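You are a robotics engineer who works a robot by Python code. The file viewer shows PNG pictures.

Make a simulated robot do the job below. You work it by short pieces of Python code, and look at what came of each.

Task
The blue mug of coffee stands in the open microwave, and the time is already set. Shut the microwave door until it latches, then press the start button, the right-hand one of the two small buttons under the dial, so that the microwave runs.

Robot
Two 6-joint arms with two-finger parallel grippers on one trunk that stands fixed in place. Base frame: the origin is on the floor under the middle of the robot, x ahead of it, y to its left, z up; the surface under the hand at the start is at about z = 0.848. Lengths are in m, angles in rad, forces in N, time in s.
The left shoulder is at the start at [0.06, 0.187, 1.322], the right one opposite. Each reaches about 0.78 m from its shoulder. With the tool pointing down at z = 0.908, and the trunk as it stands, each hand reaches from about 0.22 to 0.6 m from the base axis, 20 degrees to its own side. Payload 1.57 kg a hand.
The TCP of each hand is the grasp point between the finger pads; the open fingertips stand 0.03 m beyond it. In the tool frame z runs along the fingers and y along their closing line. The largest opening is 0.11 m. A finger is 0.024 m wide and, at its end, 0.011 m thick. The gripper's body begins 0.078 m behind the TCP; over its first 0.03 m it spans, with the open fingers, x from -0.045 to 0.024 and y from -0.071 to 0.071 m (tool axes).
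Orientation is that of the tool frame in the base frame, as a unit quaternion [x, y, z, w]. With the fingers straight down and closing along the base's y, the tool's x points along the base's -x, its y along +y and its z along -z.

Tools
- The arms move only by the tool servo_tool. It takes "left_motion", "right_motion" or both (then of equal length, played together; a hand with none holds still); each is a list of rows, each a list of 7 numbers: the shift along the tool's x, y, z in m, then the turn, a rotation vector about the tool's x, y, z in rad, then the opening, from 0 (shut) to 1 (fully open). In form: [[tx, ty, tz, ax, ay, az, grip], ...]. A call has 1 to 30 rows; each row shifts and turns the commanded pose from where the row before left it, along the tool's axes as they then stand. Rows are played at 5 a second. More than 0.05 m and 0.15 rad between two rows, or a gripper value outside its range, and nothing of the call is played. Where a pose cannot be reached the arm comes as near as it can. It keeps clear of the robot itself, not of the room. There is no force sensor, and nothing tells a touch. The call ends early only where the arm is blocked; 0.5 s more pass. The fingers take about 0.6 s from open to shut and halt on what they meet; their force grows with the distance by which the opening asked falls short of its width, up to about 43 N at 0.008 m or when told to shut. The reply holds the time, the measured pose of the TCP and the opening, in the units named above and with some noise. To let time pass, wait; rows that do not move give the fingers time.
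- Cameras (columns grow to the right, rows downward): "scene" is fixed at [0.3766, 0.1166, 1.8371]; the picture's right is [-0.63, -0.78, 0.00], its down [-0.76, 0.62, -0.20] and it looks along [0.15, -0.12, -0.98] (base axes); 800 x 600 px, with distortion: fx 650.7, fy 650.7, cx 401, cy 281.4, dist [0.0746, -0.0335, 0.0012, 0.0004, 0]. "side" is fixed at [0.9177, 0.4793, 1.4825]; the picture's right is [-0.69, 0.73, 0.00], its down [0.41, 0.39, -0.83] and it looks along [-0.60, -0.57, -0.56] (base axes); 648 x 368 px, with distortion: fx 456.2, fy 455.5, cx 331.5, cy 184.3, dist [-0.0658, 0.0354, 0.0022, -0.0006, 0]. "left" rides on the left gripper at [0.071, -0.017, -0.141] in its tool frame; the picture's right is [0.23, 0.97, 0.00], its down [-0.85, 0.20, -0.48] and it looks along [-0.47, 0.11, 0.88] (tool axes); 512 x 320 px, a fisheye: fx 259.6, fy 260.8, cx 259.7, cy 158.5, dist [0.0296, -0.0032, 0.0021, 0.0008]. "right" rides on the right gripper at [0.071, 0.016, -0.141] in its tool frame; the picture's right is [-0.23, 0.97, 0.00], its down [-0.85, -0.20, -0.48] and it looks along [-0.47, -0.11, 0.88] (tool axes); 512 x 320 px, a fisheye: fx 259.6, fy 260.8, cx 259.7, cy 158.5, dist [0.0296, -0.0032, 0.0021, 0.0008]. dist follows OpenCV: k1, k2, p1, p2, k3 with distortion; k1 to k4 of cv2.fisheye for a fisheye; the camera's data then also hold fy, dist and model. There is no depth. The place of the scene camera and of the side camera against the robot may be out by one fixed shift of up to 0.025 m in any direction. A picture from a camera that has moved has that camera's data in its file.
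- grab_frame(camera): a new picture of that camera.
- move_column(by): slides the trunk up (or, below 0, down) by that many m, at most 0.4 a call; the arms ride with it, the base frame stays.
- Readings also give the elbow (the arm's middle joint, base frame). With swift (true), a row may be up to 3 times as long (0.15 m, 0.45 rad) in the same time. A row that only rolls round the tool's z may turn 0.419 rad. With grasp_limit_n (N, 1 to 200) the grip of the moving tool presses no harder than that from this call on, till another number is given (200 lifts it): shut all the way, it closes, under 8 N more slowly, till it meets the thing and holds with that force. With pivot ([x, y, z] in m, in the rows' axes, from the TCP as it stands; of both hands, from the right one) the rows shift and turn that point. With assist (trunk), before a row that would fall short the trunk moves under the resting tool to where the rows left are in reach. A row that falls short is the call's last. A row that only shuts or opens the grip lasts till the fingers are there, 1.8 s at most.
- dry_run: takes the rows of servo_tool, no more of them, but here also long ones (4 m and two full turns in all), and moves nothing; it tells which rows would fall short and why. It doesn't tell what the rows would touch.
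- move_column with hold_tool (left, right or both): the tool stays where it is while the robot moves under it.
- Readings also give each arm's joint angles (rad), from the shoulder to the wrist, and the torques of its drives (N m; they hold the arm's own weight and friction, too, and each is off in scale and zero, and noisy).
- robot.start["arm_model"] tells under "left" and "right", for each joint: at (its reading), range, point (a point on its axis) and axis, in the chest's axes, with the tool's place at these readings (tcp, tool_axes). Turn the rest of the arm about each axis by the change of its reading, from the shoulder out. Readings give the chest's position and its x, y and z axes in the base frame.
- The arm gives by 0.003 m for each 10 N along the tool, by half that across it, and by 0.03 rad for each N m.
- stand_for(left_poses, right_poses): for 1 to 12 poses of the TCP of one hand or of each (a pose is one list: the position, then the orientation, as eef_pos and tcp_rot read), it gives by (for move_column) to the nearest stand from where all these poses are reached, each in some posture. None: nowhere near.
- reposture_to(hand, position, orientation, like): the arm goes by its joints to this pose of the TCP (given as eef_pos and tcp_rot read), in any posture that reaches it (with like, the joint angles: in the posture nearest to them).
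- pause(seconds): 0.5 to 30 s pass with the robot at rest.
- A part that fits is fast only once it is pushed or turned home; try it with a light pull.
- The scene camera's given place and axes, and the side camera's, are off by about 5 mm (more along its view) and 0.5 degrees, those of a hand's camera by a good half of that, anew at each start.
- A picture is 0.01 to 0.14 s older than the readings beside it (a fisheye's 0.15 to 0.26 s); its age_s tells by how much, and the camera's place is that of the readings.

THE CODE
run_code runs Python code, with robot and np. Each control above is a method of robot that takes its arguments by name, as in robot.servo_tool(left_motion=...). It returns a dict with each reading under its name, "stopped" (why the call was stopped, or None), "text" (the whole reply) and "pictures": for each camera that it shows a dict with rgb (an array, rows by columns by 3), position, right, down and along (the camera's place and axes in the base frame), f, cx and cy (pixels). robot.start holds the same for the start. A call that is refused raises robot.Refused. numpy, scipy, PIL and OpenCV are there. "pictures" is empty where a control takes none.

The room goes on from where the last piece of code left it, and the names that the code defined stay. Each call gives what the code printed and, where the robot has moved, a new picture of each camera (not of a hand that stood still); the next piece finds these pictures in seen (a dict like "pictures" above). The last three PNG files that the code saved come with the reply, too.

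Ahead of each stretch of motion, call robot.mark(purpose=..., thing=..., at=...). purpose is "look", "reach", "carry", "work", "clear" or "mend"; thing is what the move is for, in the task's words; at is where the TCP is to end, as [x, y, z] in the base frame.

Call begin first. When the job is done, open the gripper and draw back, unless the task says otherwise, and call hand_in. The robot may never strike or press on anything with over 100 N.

Request:
begin()

```text
The code runs in /workdir/runs/start0.
time_s: 0.0
left_eef_pos: [0.473, 0.174, 1.1642]
left_tcp_rot: [-0.001, 1.0, 0.0, -0.001]
left_opening: 0.1101
left_joint angles: [-0.031, 0.611, 0.0, 1.616, 0.0, 0.913, 0.031]
left_joint torques: [0.04, -12.59, -0.04, -5.15, -0.06, 0.09, -0.2]
left_elbow: [0.2501, 0.1806, 1.5377]
right_eef_pos: [0.4786, -0.2514, 1.2331]
right_tcp_rot: [0.0, 1.0, 0.0, -0.001]
right_opening: 0.1102
right_joint angles: [0.152, 0.546, 0.0, 1.443, 0.0, 1.15, -0.152]
right_joint torques: [-0.29, -11.38, 0.39, -4.0, 0.15, -0.01, -0.06]
right_elbow: [0.2334, -0.2128, 1.5506]
trunk travel left (down, up): [-0.85, 0.14]
chest position: [0.0014, -0.0004, 1.322]
chest axes: [[1.0, 0.0, -0.0017], [0.0, 1.0, 0.0002], [0.0017, -0.0002, 1.0]]
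at 0 s; pictures: scene, right, left, side
```

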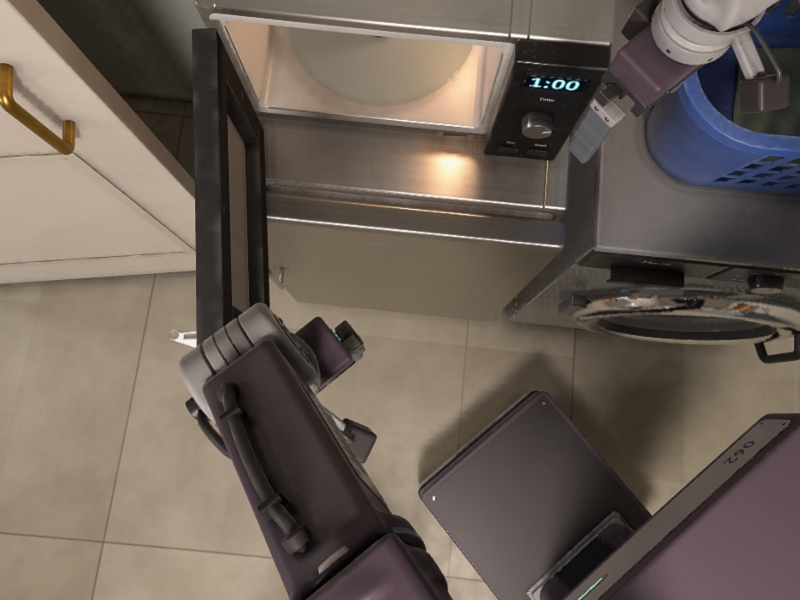

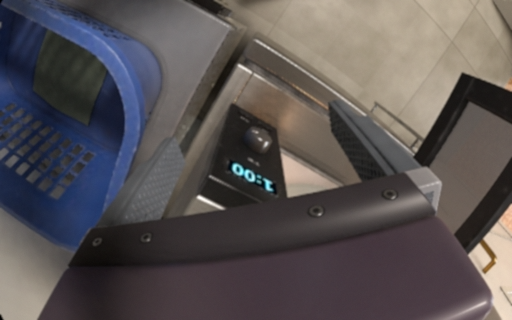

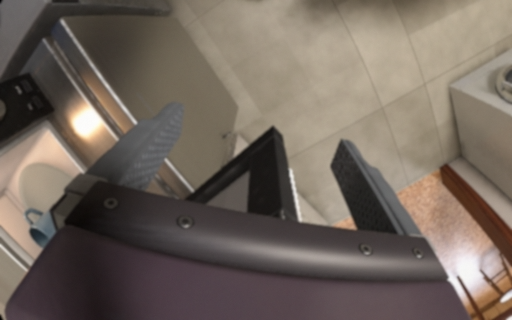

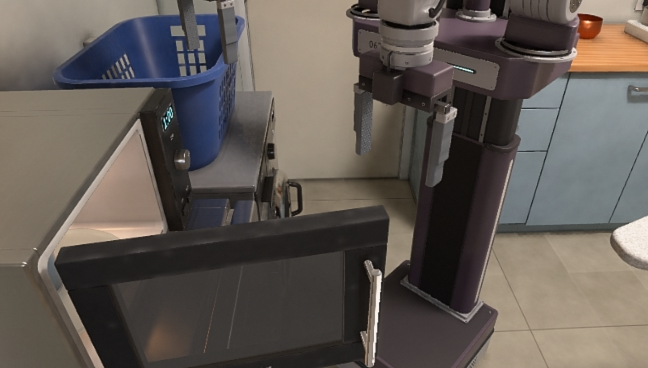

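```python
import cv2, json
from PIL import Image
S=robot.start
print(S.keys())
for k,v in S['pictures'].items():
    print(k,{a:(b if a!='rgb' else b.shape) for a,b in v.items()})
print(S['arm_model'])
P0=S['pictures']
def save(img,name,box=None,s=3):
    im=Image.fromarray(img)
    if box: im=im.crop(box)
    im=im.resize((im.width*s,im.height*s),Image.BICUBIC); im.save(name)
save(P0['scene']['rgb'],'a.png',(460,20,640,200),6)
save(P0['scene']['rgb'],'b.png',(150,0,400,400),3)
save(P0['side']['rgb'],'c.png',(0,60,450,368),3)
```

```text
dict_keys(['stopped', 'text', 'time_s', 'left_eef_pos', 'left_tcp_rot', 'left_opening', 'left_joint angles', 'left_joint torques', 'left_elbow', 'right_eef_pos', 'right_tcp_rot', 'right_opening', 'right_joint angles', 'right_joint torques', 'right_elbow', 'trunk travel left (down, up)', 'chest position', 'chest axes', 'pictures', 'arm_model'])
scene {'position': array([0.3766, 0.1166, 1.8371]), 'right': array([-0.6277, -0.7784,  0.    ]), 'down': array([-0.7633,  0.6155, -0.1961]), 'along': array([ 0.1527, -0.1231, -0.9806]), 'f': 650.7, 'cx': 401.0, 'cy': 281.4, 'fy': 650.7, 'dist': array([ 0.0746, -0.0335,  0.0012,  0.0004,  0.    ]), 'model': 'radial', 'age_s': 0.017, 'rgb': (600, 800, 3)}
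right {'position': array([ 0.4078, -0.2355,  1.3718]), 'right': array([2.271e-01, 9.738e-01, 5.000e-04]), 'down': array([ 0.855 , -0.1997,  0.4787]), 'along': array([ 0.4663, -0.1083, -0.878 ]), 'f': 259.6, 'cx': 259.7, 'cy': 158.5, 'fy': 260.8, 'dist': array([ 0.0296, -0.0032,  0.0021,  0.0008]), 'model': 'fisheye', 'age_s': 0.179, 'rgb': (320, 512, 3)}
left {'position': array([0.4024, 0.1579, 1.3065]), 'right': array([-2.262e-01,  9.741e-01,  3.000e-04]), 'down': array([0.8557, 0.1986, 0.4779]), 'along': array([ 0.4655,  0.1083, -0.8784]), 'f': 259.6, 'cx': 259.7, 'cy': 158.5, 'fy': 260.8, 'dist': array([ 0.0296, -0.0032,  0.0021,  0.0008]), 'model': 'fisheye', 'age_s': 0.209, 'rgb': (320, 512, 3)}
side {'position': array([0.9177, 0.4793, 1.4825]), 'right': array([-0.6853,  0.7283,  0.    ]), 'down': array([ 0.4099,  0.3857, -0.8265]), 'along': array([-0.602 , -0.5664, -0.5629]), 'f': 456.2, 'cx': 331.5, 'cy': 184.3, 'fy': 455.5, 'dist': array([-0.0658,  0.0354,  0.0022, -0.0006,  0.    ]), 'model': 'radial', 'age_s': 0.042, 'rgb': (368, 648, 3)}
{'left': {'at': [-0.03142, 0.61104, 0.0, 1.61705, 0.0, 0.91281, 0.03124], 'range': [[-2.25147, 2.25147], [-0.31416, 2.70526], [0.0, 0.0], [0.03491, 2.56563], [-2.86234, 2.86234], [-0.95993, 2.00713], [-3.00197, 3.00197]], 'point': [[0.0579, 0.1877, -0.0996], [0.0577, 0.1877, 0.0004], [0.1068, 0.1862, 0.0707], [0.2485, 0.1817, 0.2155], [0.3326, 0.1791, 0.193], [0.468, 0.1748, 0.0888], [0.4682, 0.1748, 0.0188]], 'axis': [[-0.0017, 0.0002, 1.0], [0.0313, 0.9995, -0.0002], [0.0, 0.0, 0.0], [0.0313, 0.9995, -0.0002], [-0.7923, 0.025, 0.6096], [0.0314, 0.9995, -0.0001], [-0.0025, 0.0002, 1.0]], 'slides': [False, False, False, False, False, False, False], 'tcp': [0.4686, 0.1748, -0.1542], 'tool_axes': [[-1.0, 0.0001, -0.0025], [0.0001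, 1.0, -0.0002], [0.0025, -0.0002, -1.0]]}, 'right': {'at': [0.15202, 0.54716, 0.0, 1.44286, 0.0, 1.15087, -0.15202], 'range': [[-2.25147, 2.25147], [-0.31416, 2.70526], [0.0, 0.0], [0.03491, 2.56563], [-2.86234, 2.86234], [-0.95993, 2.00713], [-3.00197, 3.00197]], 'point': [[0.0579, -0.1871, -0.0995], [0.0577, -0.1871, 0.0005], [0.1017, -0.1938, 0.0738], [0.2325, -0.2138, 0.2274], [0.3185, -0.227, 0.2253], [0.4729, -0.2506, 0.156], [0.4731, -0.2507, 0.086]], 'axis': [[0.0017, -0.0002, -1.0], [0.1514, 0.9885, 0.0], [0.0, 0.0, 0.0], [0.1514, 0.9885, 0.0], [0.9035, -0.1383, -0.4055], [0.1514, 0.9885, 0.0], [0.0024, -0.0003, -1.0]], 'slides': [False, False, False, False, False, False, False], 'tcp': [0.4735, -0.2507, -0.087], 'tool_axes': [[-1.0, 0.0, -0.0024], [0.0, 1.0, -0.0003], [0.0024, -0.0003, -1.0]]}}
at 0 s; pictures: a.png, b.png, c.png
```

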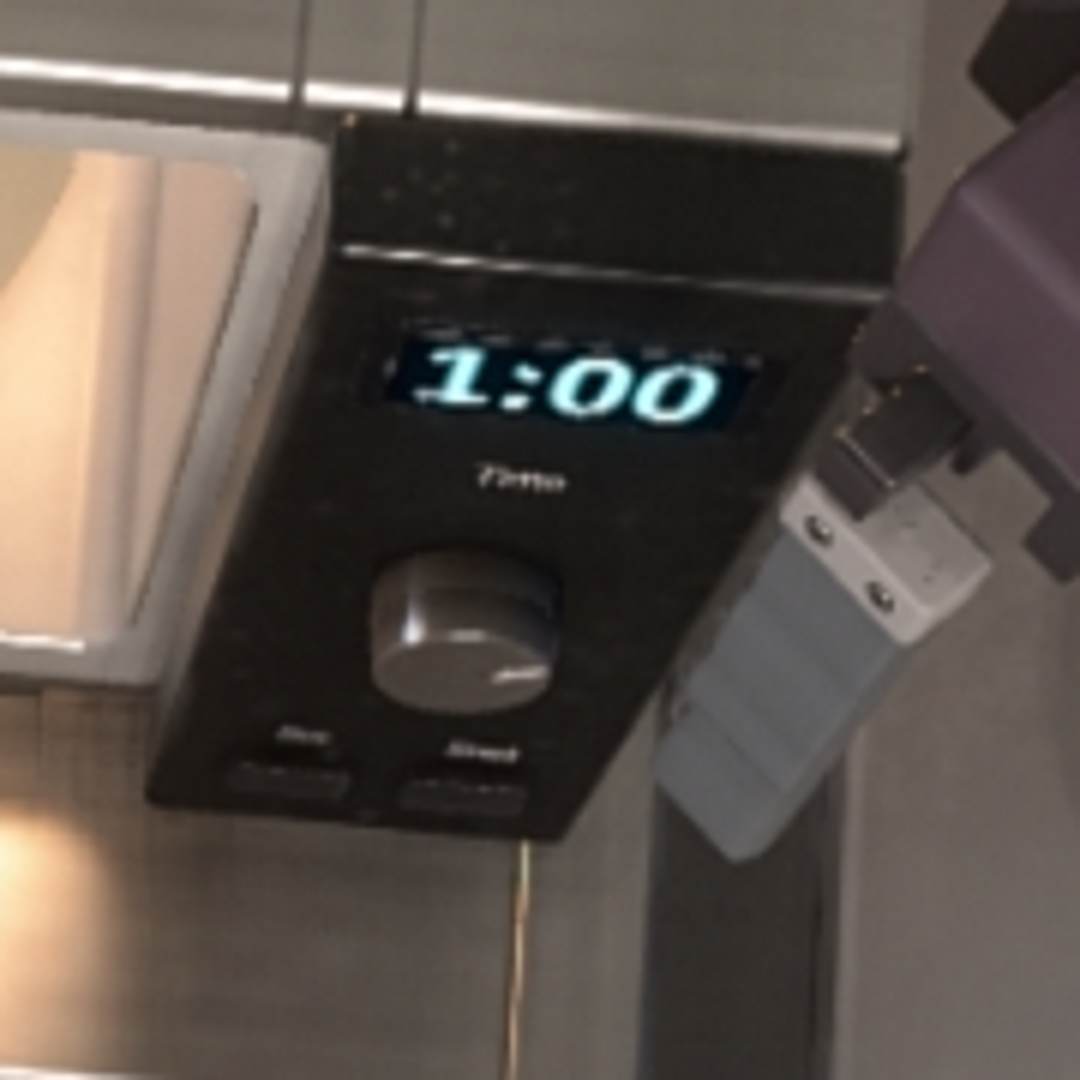

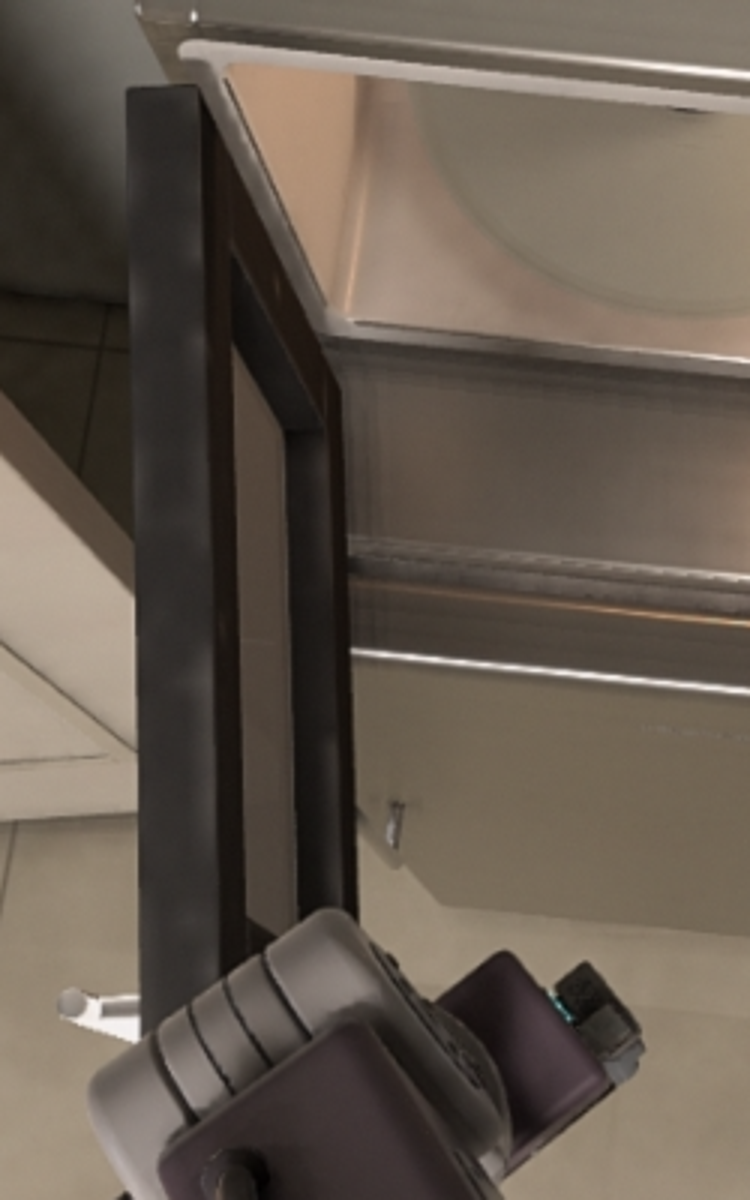

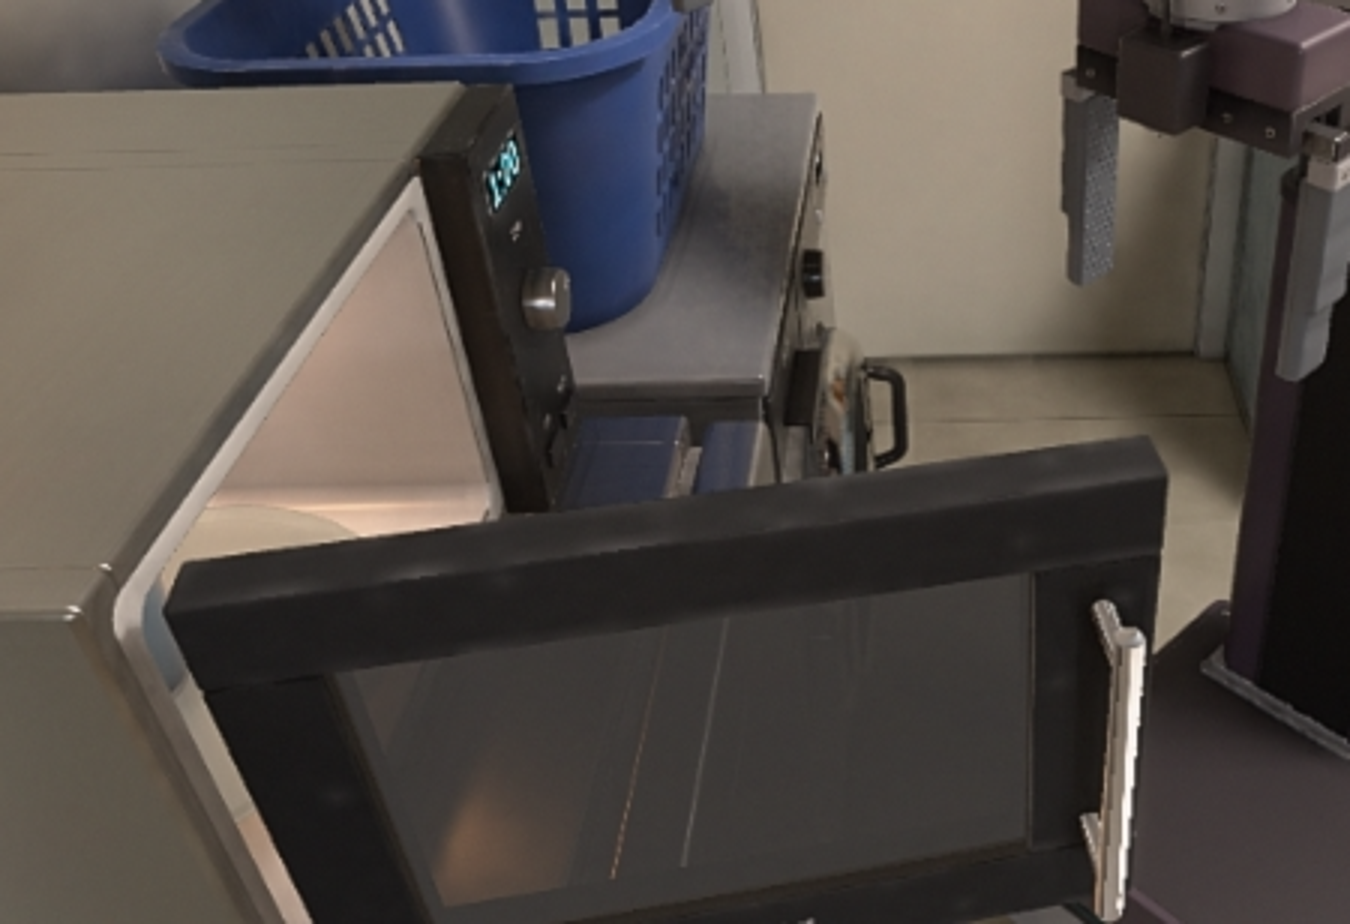

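```python
from scipy.spatial.transform import Rotation as Rot
from scipy.optimize import least_squares
def K(c): return np.array([[c['f'],0,c['cx']],[0,c.get('fy',c['f']),c['cy']],[0,0,1.]])
def Rc(c): return np.array([c['right'],c['down'],c['along']]).T
def ray(c,uv):
    p=np.array(uv,float).reshape(1,1,2)
    if c['model']=='fisheye': n=cv2.fisheye.undistortPoints(p,K(c),np.array(c['dist'],float))
    else: n=cv2.undistortPoints(p,K(c),np.array(c['dist'],float))
    d=Rc(c)@np.array([n[0,0,0],n[0,0,1],1.]); return np.array(c['position']),d/np.linalg.norm(d)
def proj(c,X):
    X=np.atleast_2d(np.array(X,float)); Y=(X-c['position'])@Rc(c)
    if c['model']=='fisheye': u,_=cv2.fisheye.projectPoints(Y.reshape(-1,1,3),np.zeros(3),np.zeros(3),K(c),np.array(c['dist'],float))
    else: u,_=cv2.projectPoints(Y.reshape(-1,1,3),np.zeros(3),np.zeros(3),K(c),np.array(c['dist'],float))
    return u.reshape(-1,2)
def tri(obs):
    A=np.zeros((3,3));b=np.zeros(3);rs=[ray(c,uv) for c,uv in obs]
    for o,d in rs:
        M=np.eye(3)-np.outer(d,d);A+=M;b+=M@o
    X=np.linalg.solve(A,b)
    return X,[round(float(np.linalg.norm(np.cross(X-o,d))),4) for o,d in rs]
def onz(c,uv,z):
    o,d=ray(c,uv); return o+d*(z-o[2])/d[2]
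def avg(cam,n=8):
    fr=[robot.grab_frame(camera=cam)['pictures'][cam] for _ in range(n)]
    c=dict(fr[-1]); c['rgb']=np.mean([f['rgb'].astype(float) for f in fr],0).round().astype(np.uint8); return c
def zoom(c,box,s,name,gamma=1.0,step=10,pts=None):
    img=(255*(c['rgb']/255.)**gamma).astype(np.uint8)
    x0,y0,x1,y1=box
    im=np.array(Image.fromarray(img).crop(box).resize(((x1-x0)*s,(y1-y0)*s),Image.BICUBIC))
    for x in range((x0//step+1)*step,x1,step):
        X=int((x-x0+.5)*s); cv2.line(im,(X,0),(X,8),(255,255,0),1); cv2.putText(im,str(x),(X-12,20),0,0.38,(255,255,0),1)
    for y in range((y0//step+1)*step,y1,step):
        Y=int((y-y0+.5)*s); cv2.line(im,(0,Y),(8,Y),(255,255,0),1); cv2.putText(im,str(y),(10,Y+4),0,0.38,(255,255,0),1)
    if pts is not None:
        for u in pts: cv2.drawMarker(im,(int((u[0]-x0+.5)*s),int((u[1]-y0+.5)*s)),(0,255,0),cv2.MARKER_CROSS,10,1)
    Image.fromarray(im).save(name)
A={k:avg(k) for k in ['scene','side','left','right']}
zoom(A['side'],(120,70,240,250),6,'a.png',0.6)
zoom(A['right'],(190,80,320,220),7,'b.png',0.6)
zoom(A['left'],(0,0,330,260),4,'c.png',0.6,20)
```

```text
at 0 s; pictures: a.png, b.png, c.png
```

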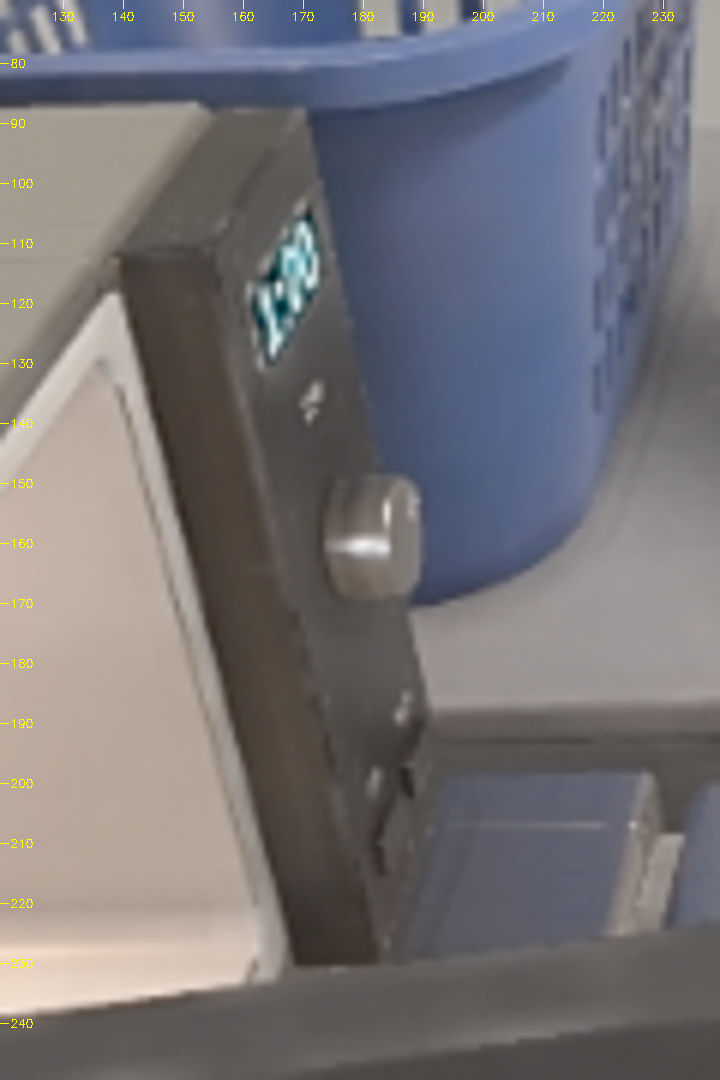

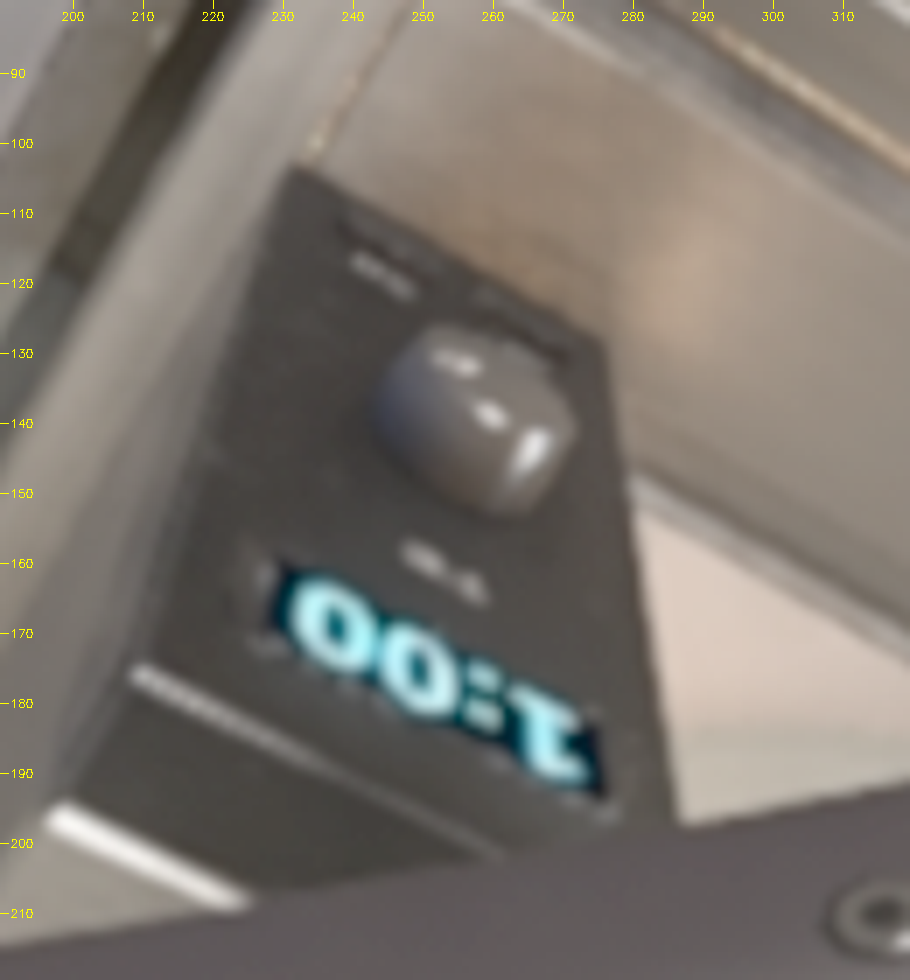

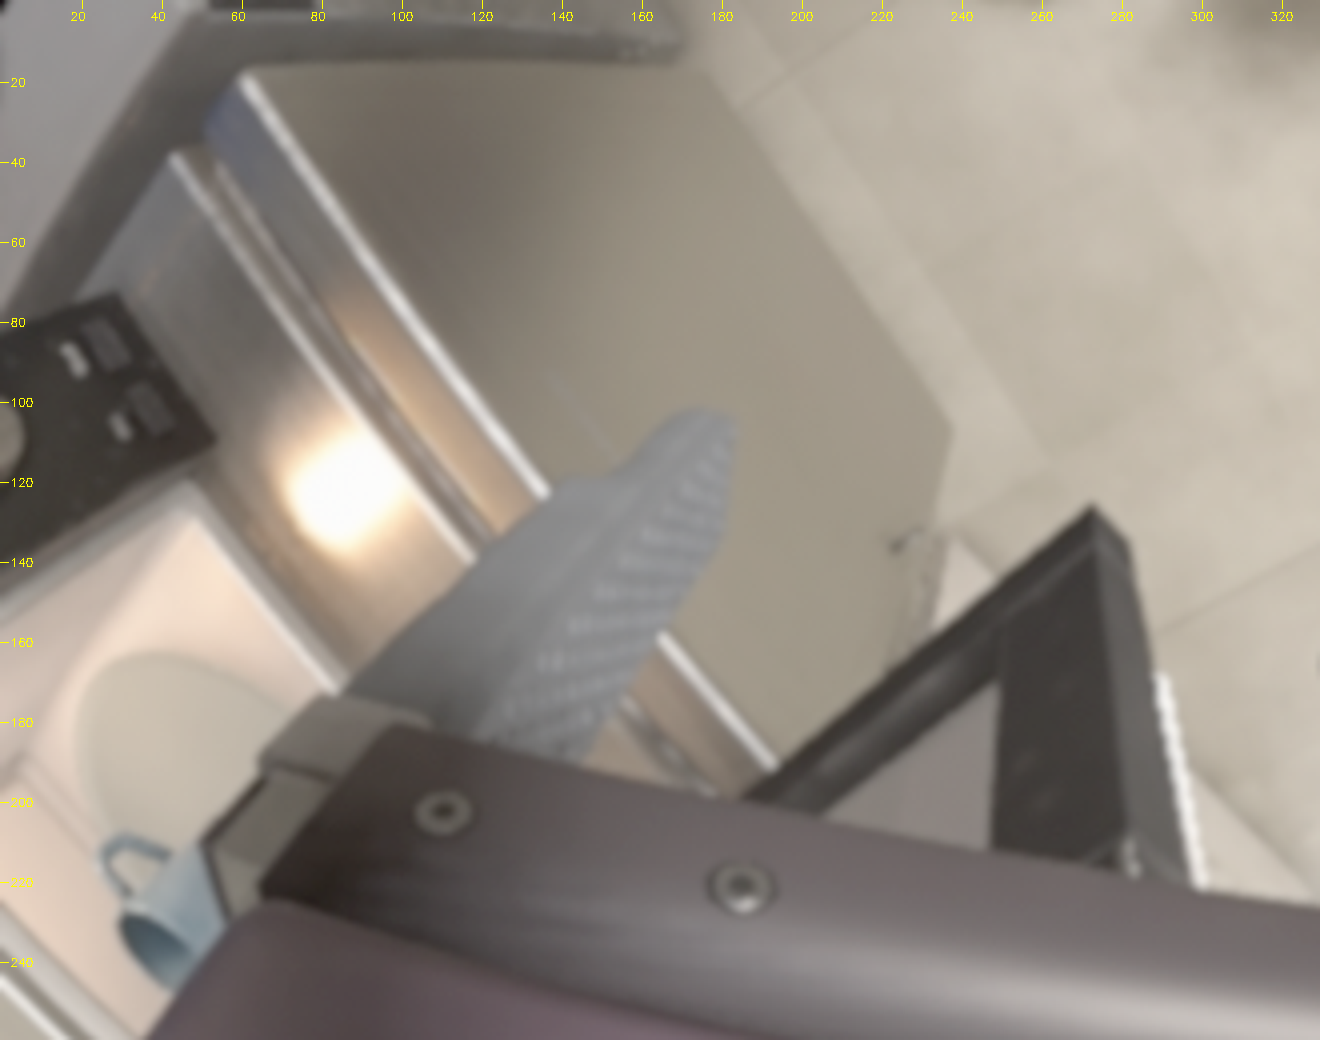

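```python
zoom(A['scene'],(470,25,630,175),7,'a.png',0.55)
zoom(A['left'],(0,60,70,130),14,'b.png',0.55,5)
zoom(A['right'],(350,50,512,290),5,'c.png',0.6,10)
```

```text
at 0 s; pictures: a.png, b.png, c.png
```

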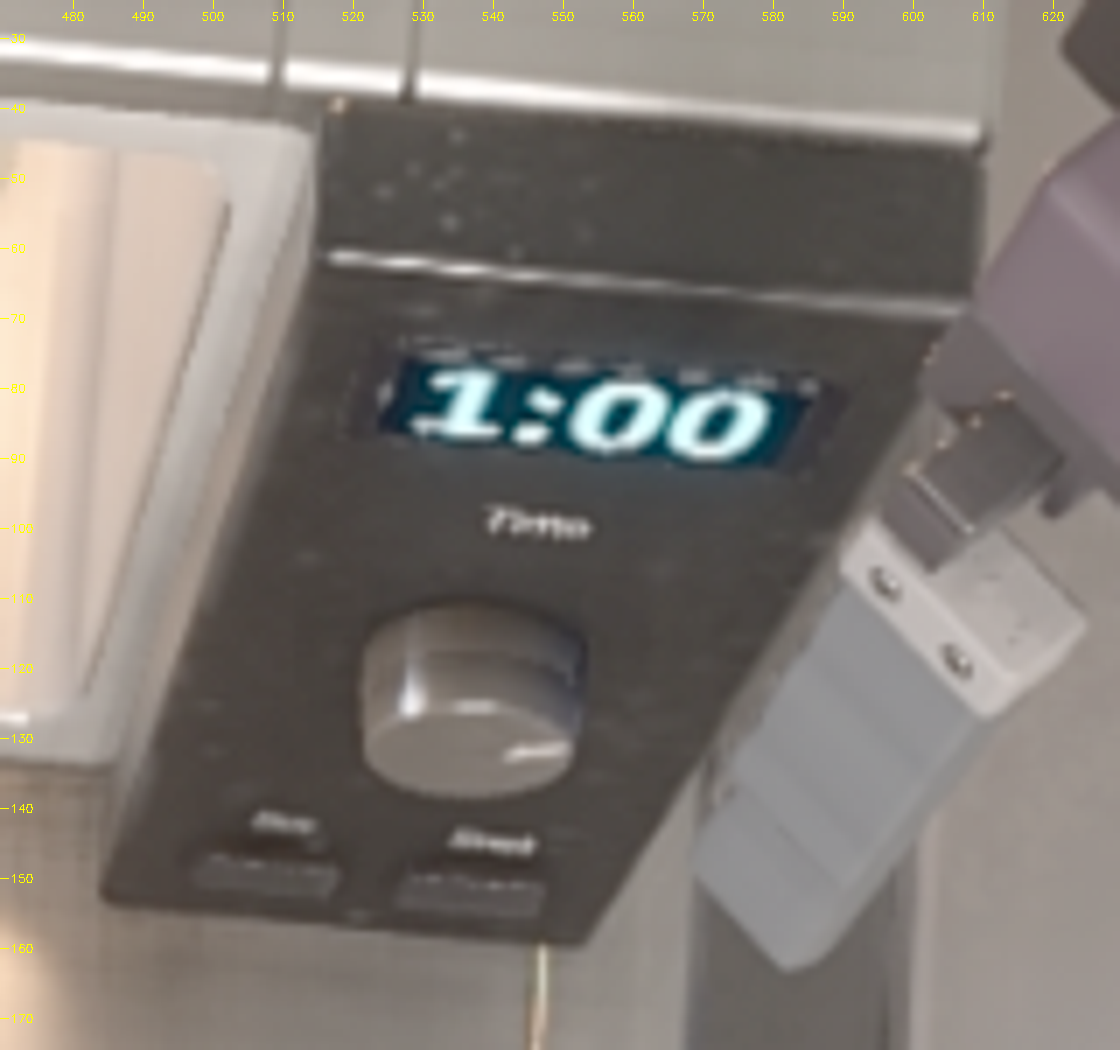

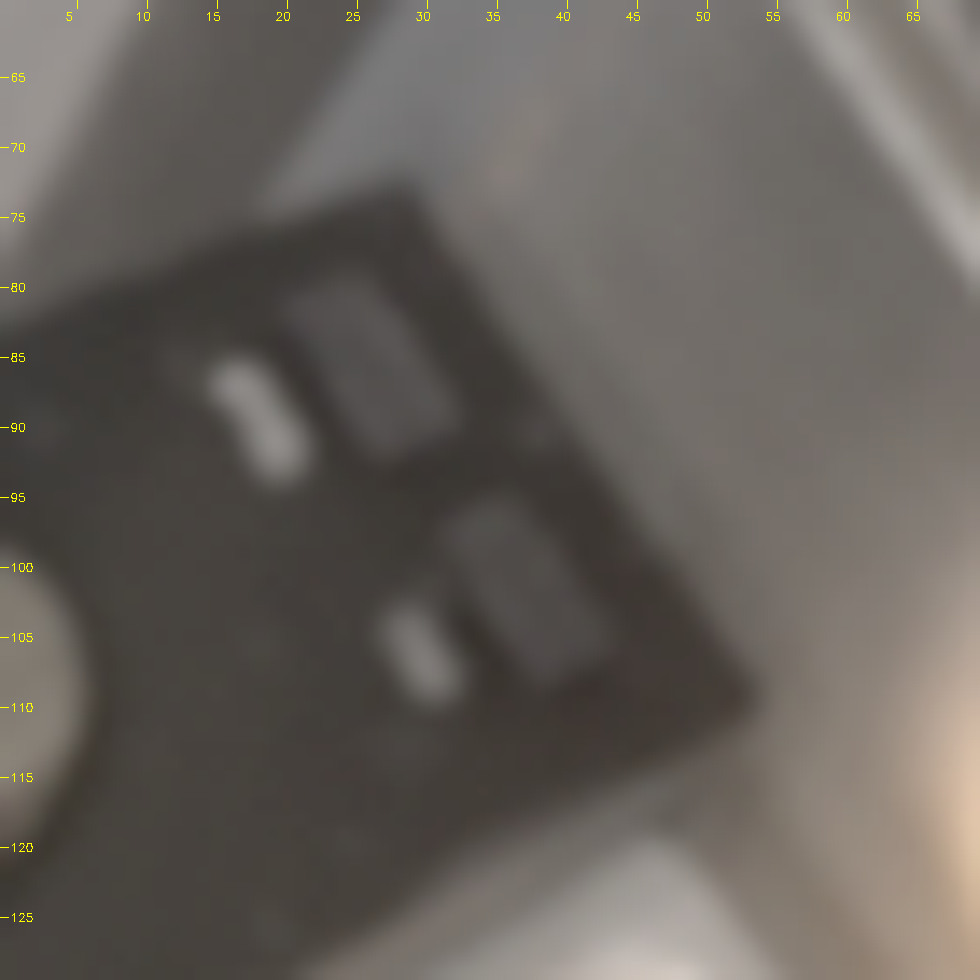

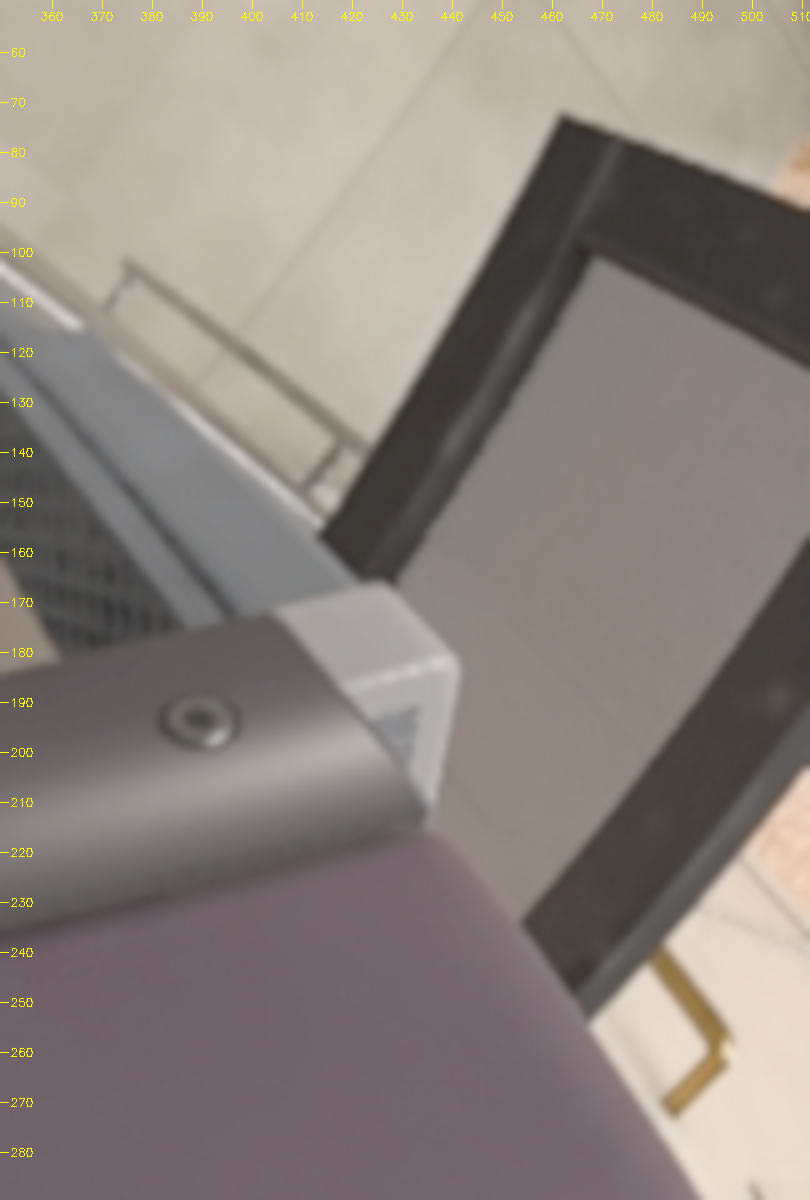

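```python
zoom(A['scene'],(180,0,290,150),7,'a.png',0.55)
zoom(A['side'],(10,190,410,368),3,'b.png',0.6,20)
zoom(A['scene'],(150,270,400,480),4,'c.png',0.6,10)
```

```text
at 0 s; pictures: a.png, b.png, c.png
```

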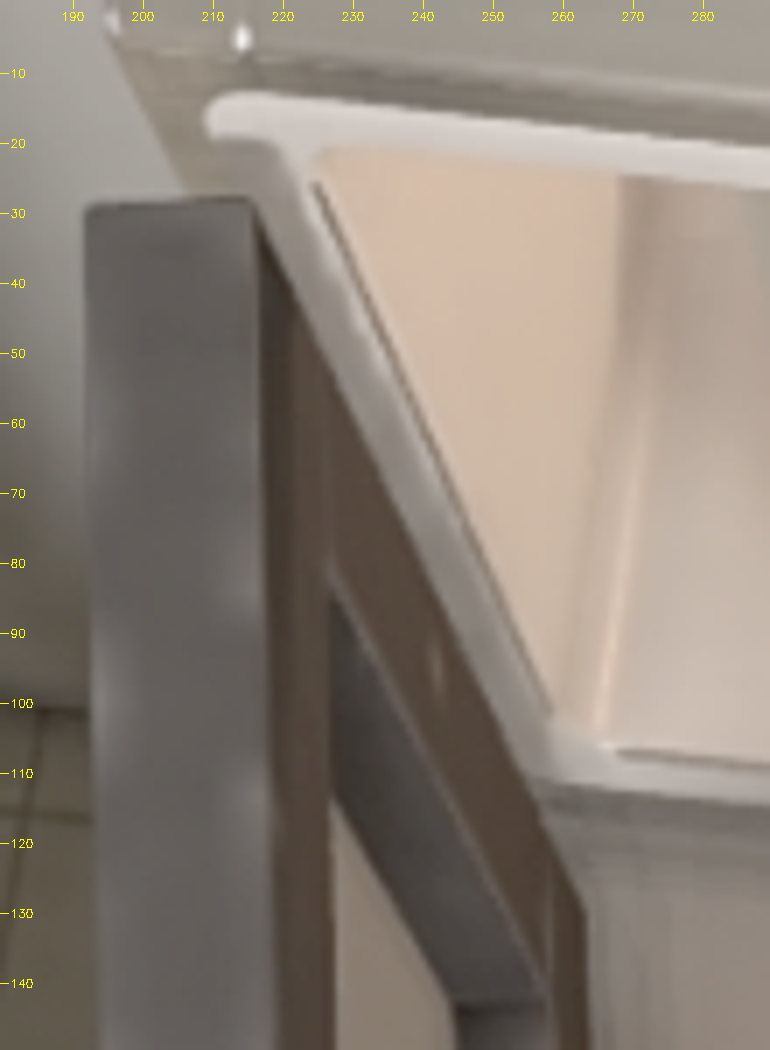

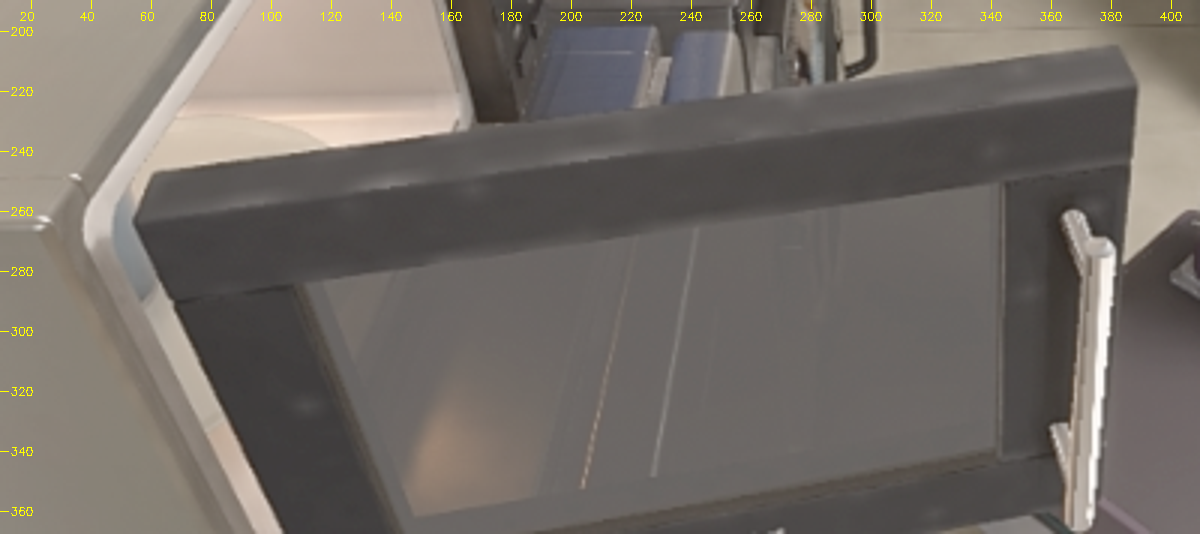

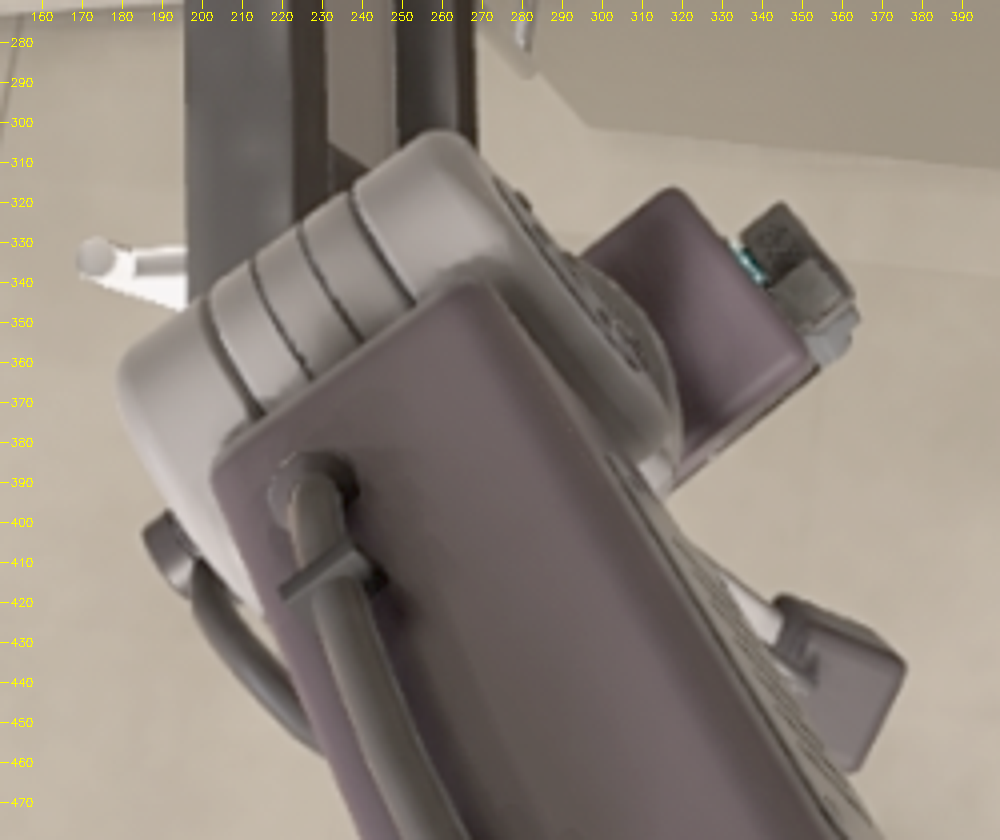

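```python
np.set_printoptions(precision=4,suppress=True)
obs={
'startlabel':{'scene':(540,144.8),'side':(186.7,187.5),'right':(244.3,118.8),'left':(18,89.5)},
'stoplabel':{'scene':(510,142.2),'side':(181.8,199.8),'left':(29.5,106)},
'startbtn':{'scene':(536.8,152.5),'left':(26,85.7)},
'stopbtn':{'scene':(507.5,150),'left':(37,101.6)},
'timelabel':{'scene':(546.5,99.3),'side':(171.3,136.3),'right':(253,161.2)},
'colon':{'scene':(546.3,84.3),'side':(166.3,118.5),'right':(258.8,178.8)},
'panelBR':{'scene':(553,159.8),'right':(231.5,102.5),'left':(28.7,72)},
'panelBL':{'scene':(483.5,153.3),'right':(275.7,128.5),'left':(54.3,109.8)},
'panelTLf':{'scene':(515,61),'side':(155.5,111.5)},
'panelTLb':{'scene':(515.5,39),'side':(139.5,111.5)},
'panelTRf':{'scene':(609,69),'side':(170,87.7),'right':(208,175.5)},
'doorHingeTopOut':{'scene':(191.5,28.8),'side':(54.3,263.5)},
'doorHingeTopIn':{'scene':(215.8,27.7),'side':(61,247.3)},
'handleTop':{'scene':(173.3,333.3),'side':(376.3,271.5)},
'doorFreeBotIn':{'left':(272.7,125.3),'right':(461.8,72)},
'counterFR':{'scene':(563,246),'left':(61,17.5)},
}
for k,o in obs.items():
    X,r=tri([(A[c],uv) for c,uv in o.items()]); print(k,X,r)
for k in ['startlabel','panelBR','panelBL']:
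    print(k,'hands only',tri([(A[c],obs[k][c]) for c in ['left','right']]))
```

```text
startlabel [ 0.5537 -0.2907  0.9318] [0.0067, 0.0039, 0.008, 0.0062]
stoplabel [ 0.5832 -0.2514  0.9373] [0.0046, 0.0015, 0.0036]
startbtn [ 0.55   -0.2785  0.9173] [0.0047, 0.0047]
stopbtn [ 0.5791 -0.2462  0.9199] [0.004, 0.004]
timelabel [ 0.5668 -0.2773  1.0673] [0.0058, 0.0014, 0.0066]
colon [ 0.5712 -0.27    1.1085] [0.0065, 0.0013, 0.0058]
panelBR [ 0.5368 -0.3196  0.8659] [0.0087, 0.0048, 0.0053]
panelBL [ 0.6134 -0.2435  0.866 ] [0.0092, 0.0055, 0.0059]
panelTLf [ 0.6035 -0.2346  1.1466] [0.0005, 0.0005]
panelTLb [ 0.6237 -0.2523  1.148 ] [0.0007, 0.0007]
panelTRf [ 0.5303 -0.3151  1.1467] [0.0047, 0.001, 0.0056]
doorHingeTopOut [0.8676 0.0312 1.1475] [0.0006, 0.0006]
doorHingeTopIn [0.8526 0.0083 1.1462] [0.0007, 0.0007]
handleTop [0.6061 0.2594 1.1031] [0.0016, 0.0016]
doorFreeBotIn [0.5659 0.221  0.8559] [0.0016, 0.0016]
counterFR [ 0.4209 -0.239   0.8496] [0.0051, 0.0051]
startlabel hands only (array([ 0.5618, -0.2998,  0.9211]), [0.0017, 0.0017])
panelBR hands only (array([ 0.5413, -0.3247,  0.8632]), [0.0018, 0.0018])
panelBL hands only (array([ 0.6184, -0.2488,  0.8634]), [0.0026, 0.0026])
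at 0 s; pictures: none, as the robot has not moved
```

```python
def pose(r,h): return np.array(r[h+'_eef_pos']),Rot.from_quat(r[h+'_tcp_rot'])
def tipcorners(r,h):
    p,R=pose(r,h);o=r[h+'_opening']/2;pts=[]
    for s in(-1,1):
        for x in(-.012,.012):
            for y in(o,o+.011): pts.append(p+R.apply([x,s*y,.03]))
    return np.array(pts)
TL=tipcorners(S,'left');TR=tipcorners(S,'right')
zoom(A['side'],(340,70,470,200),8,'a.png',0.7,10,proj(A['side'],TL))
zoom(A['side'],(160,0,260,80),10,'b.png',0.7,10,proj(A['side'],TR))
zoom(A['scene'],(550,70,650,180),8,'c.png',0.7,10,proj(A['scene'],TR))
print(proj(A['side'],TL),proj(A['side'],TR),proj(A['scene'],TR),proj(A['scene'],TL))
```

```text
[[355.0133 164.7118]
 [349.3066 162.0029]
 [365.5813 158.4715]
 [359.9025 155.8766]
 [418.4914 194.9247]
 [425.533  198.2852]
 [428.5626 187.3451]
 [435.5287 190.5492]] [[184.849   55.0435]
 [181.7811  53.8191]
 [195.6791  52.0094]
 [192.5782  50.8251]
 [218.3888  68.4552]
 [222.0441  69.92  ]
 [229.5267  64.9667]
 [233.2094  66.3801]] [[647.5834  68.3107]
 [655.4873  62.0961]
 [663.4625  84.7143]
 [671.3936  78.4458]
 [567.5401 131.2541]
 [559.4603 137.6081]
 [583.1501 148.2231]
 [575.0445 154.6363]] [[336.4336 333.6113]
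 [344.4522 327.2391]
 [350.1043 350.8699]
 [358.136  344.4247]
 [253.9022 399.2271]
 [245.406  405.9849]
 [267.4498 417.2799]
 [258.9418 424.1238]]
at 0 s; pictures: a.png, b.png, c.png
```

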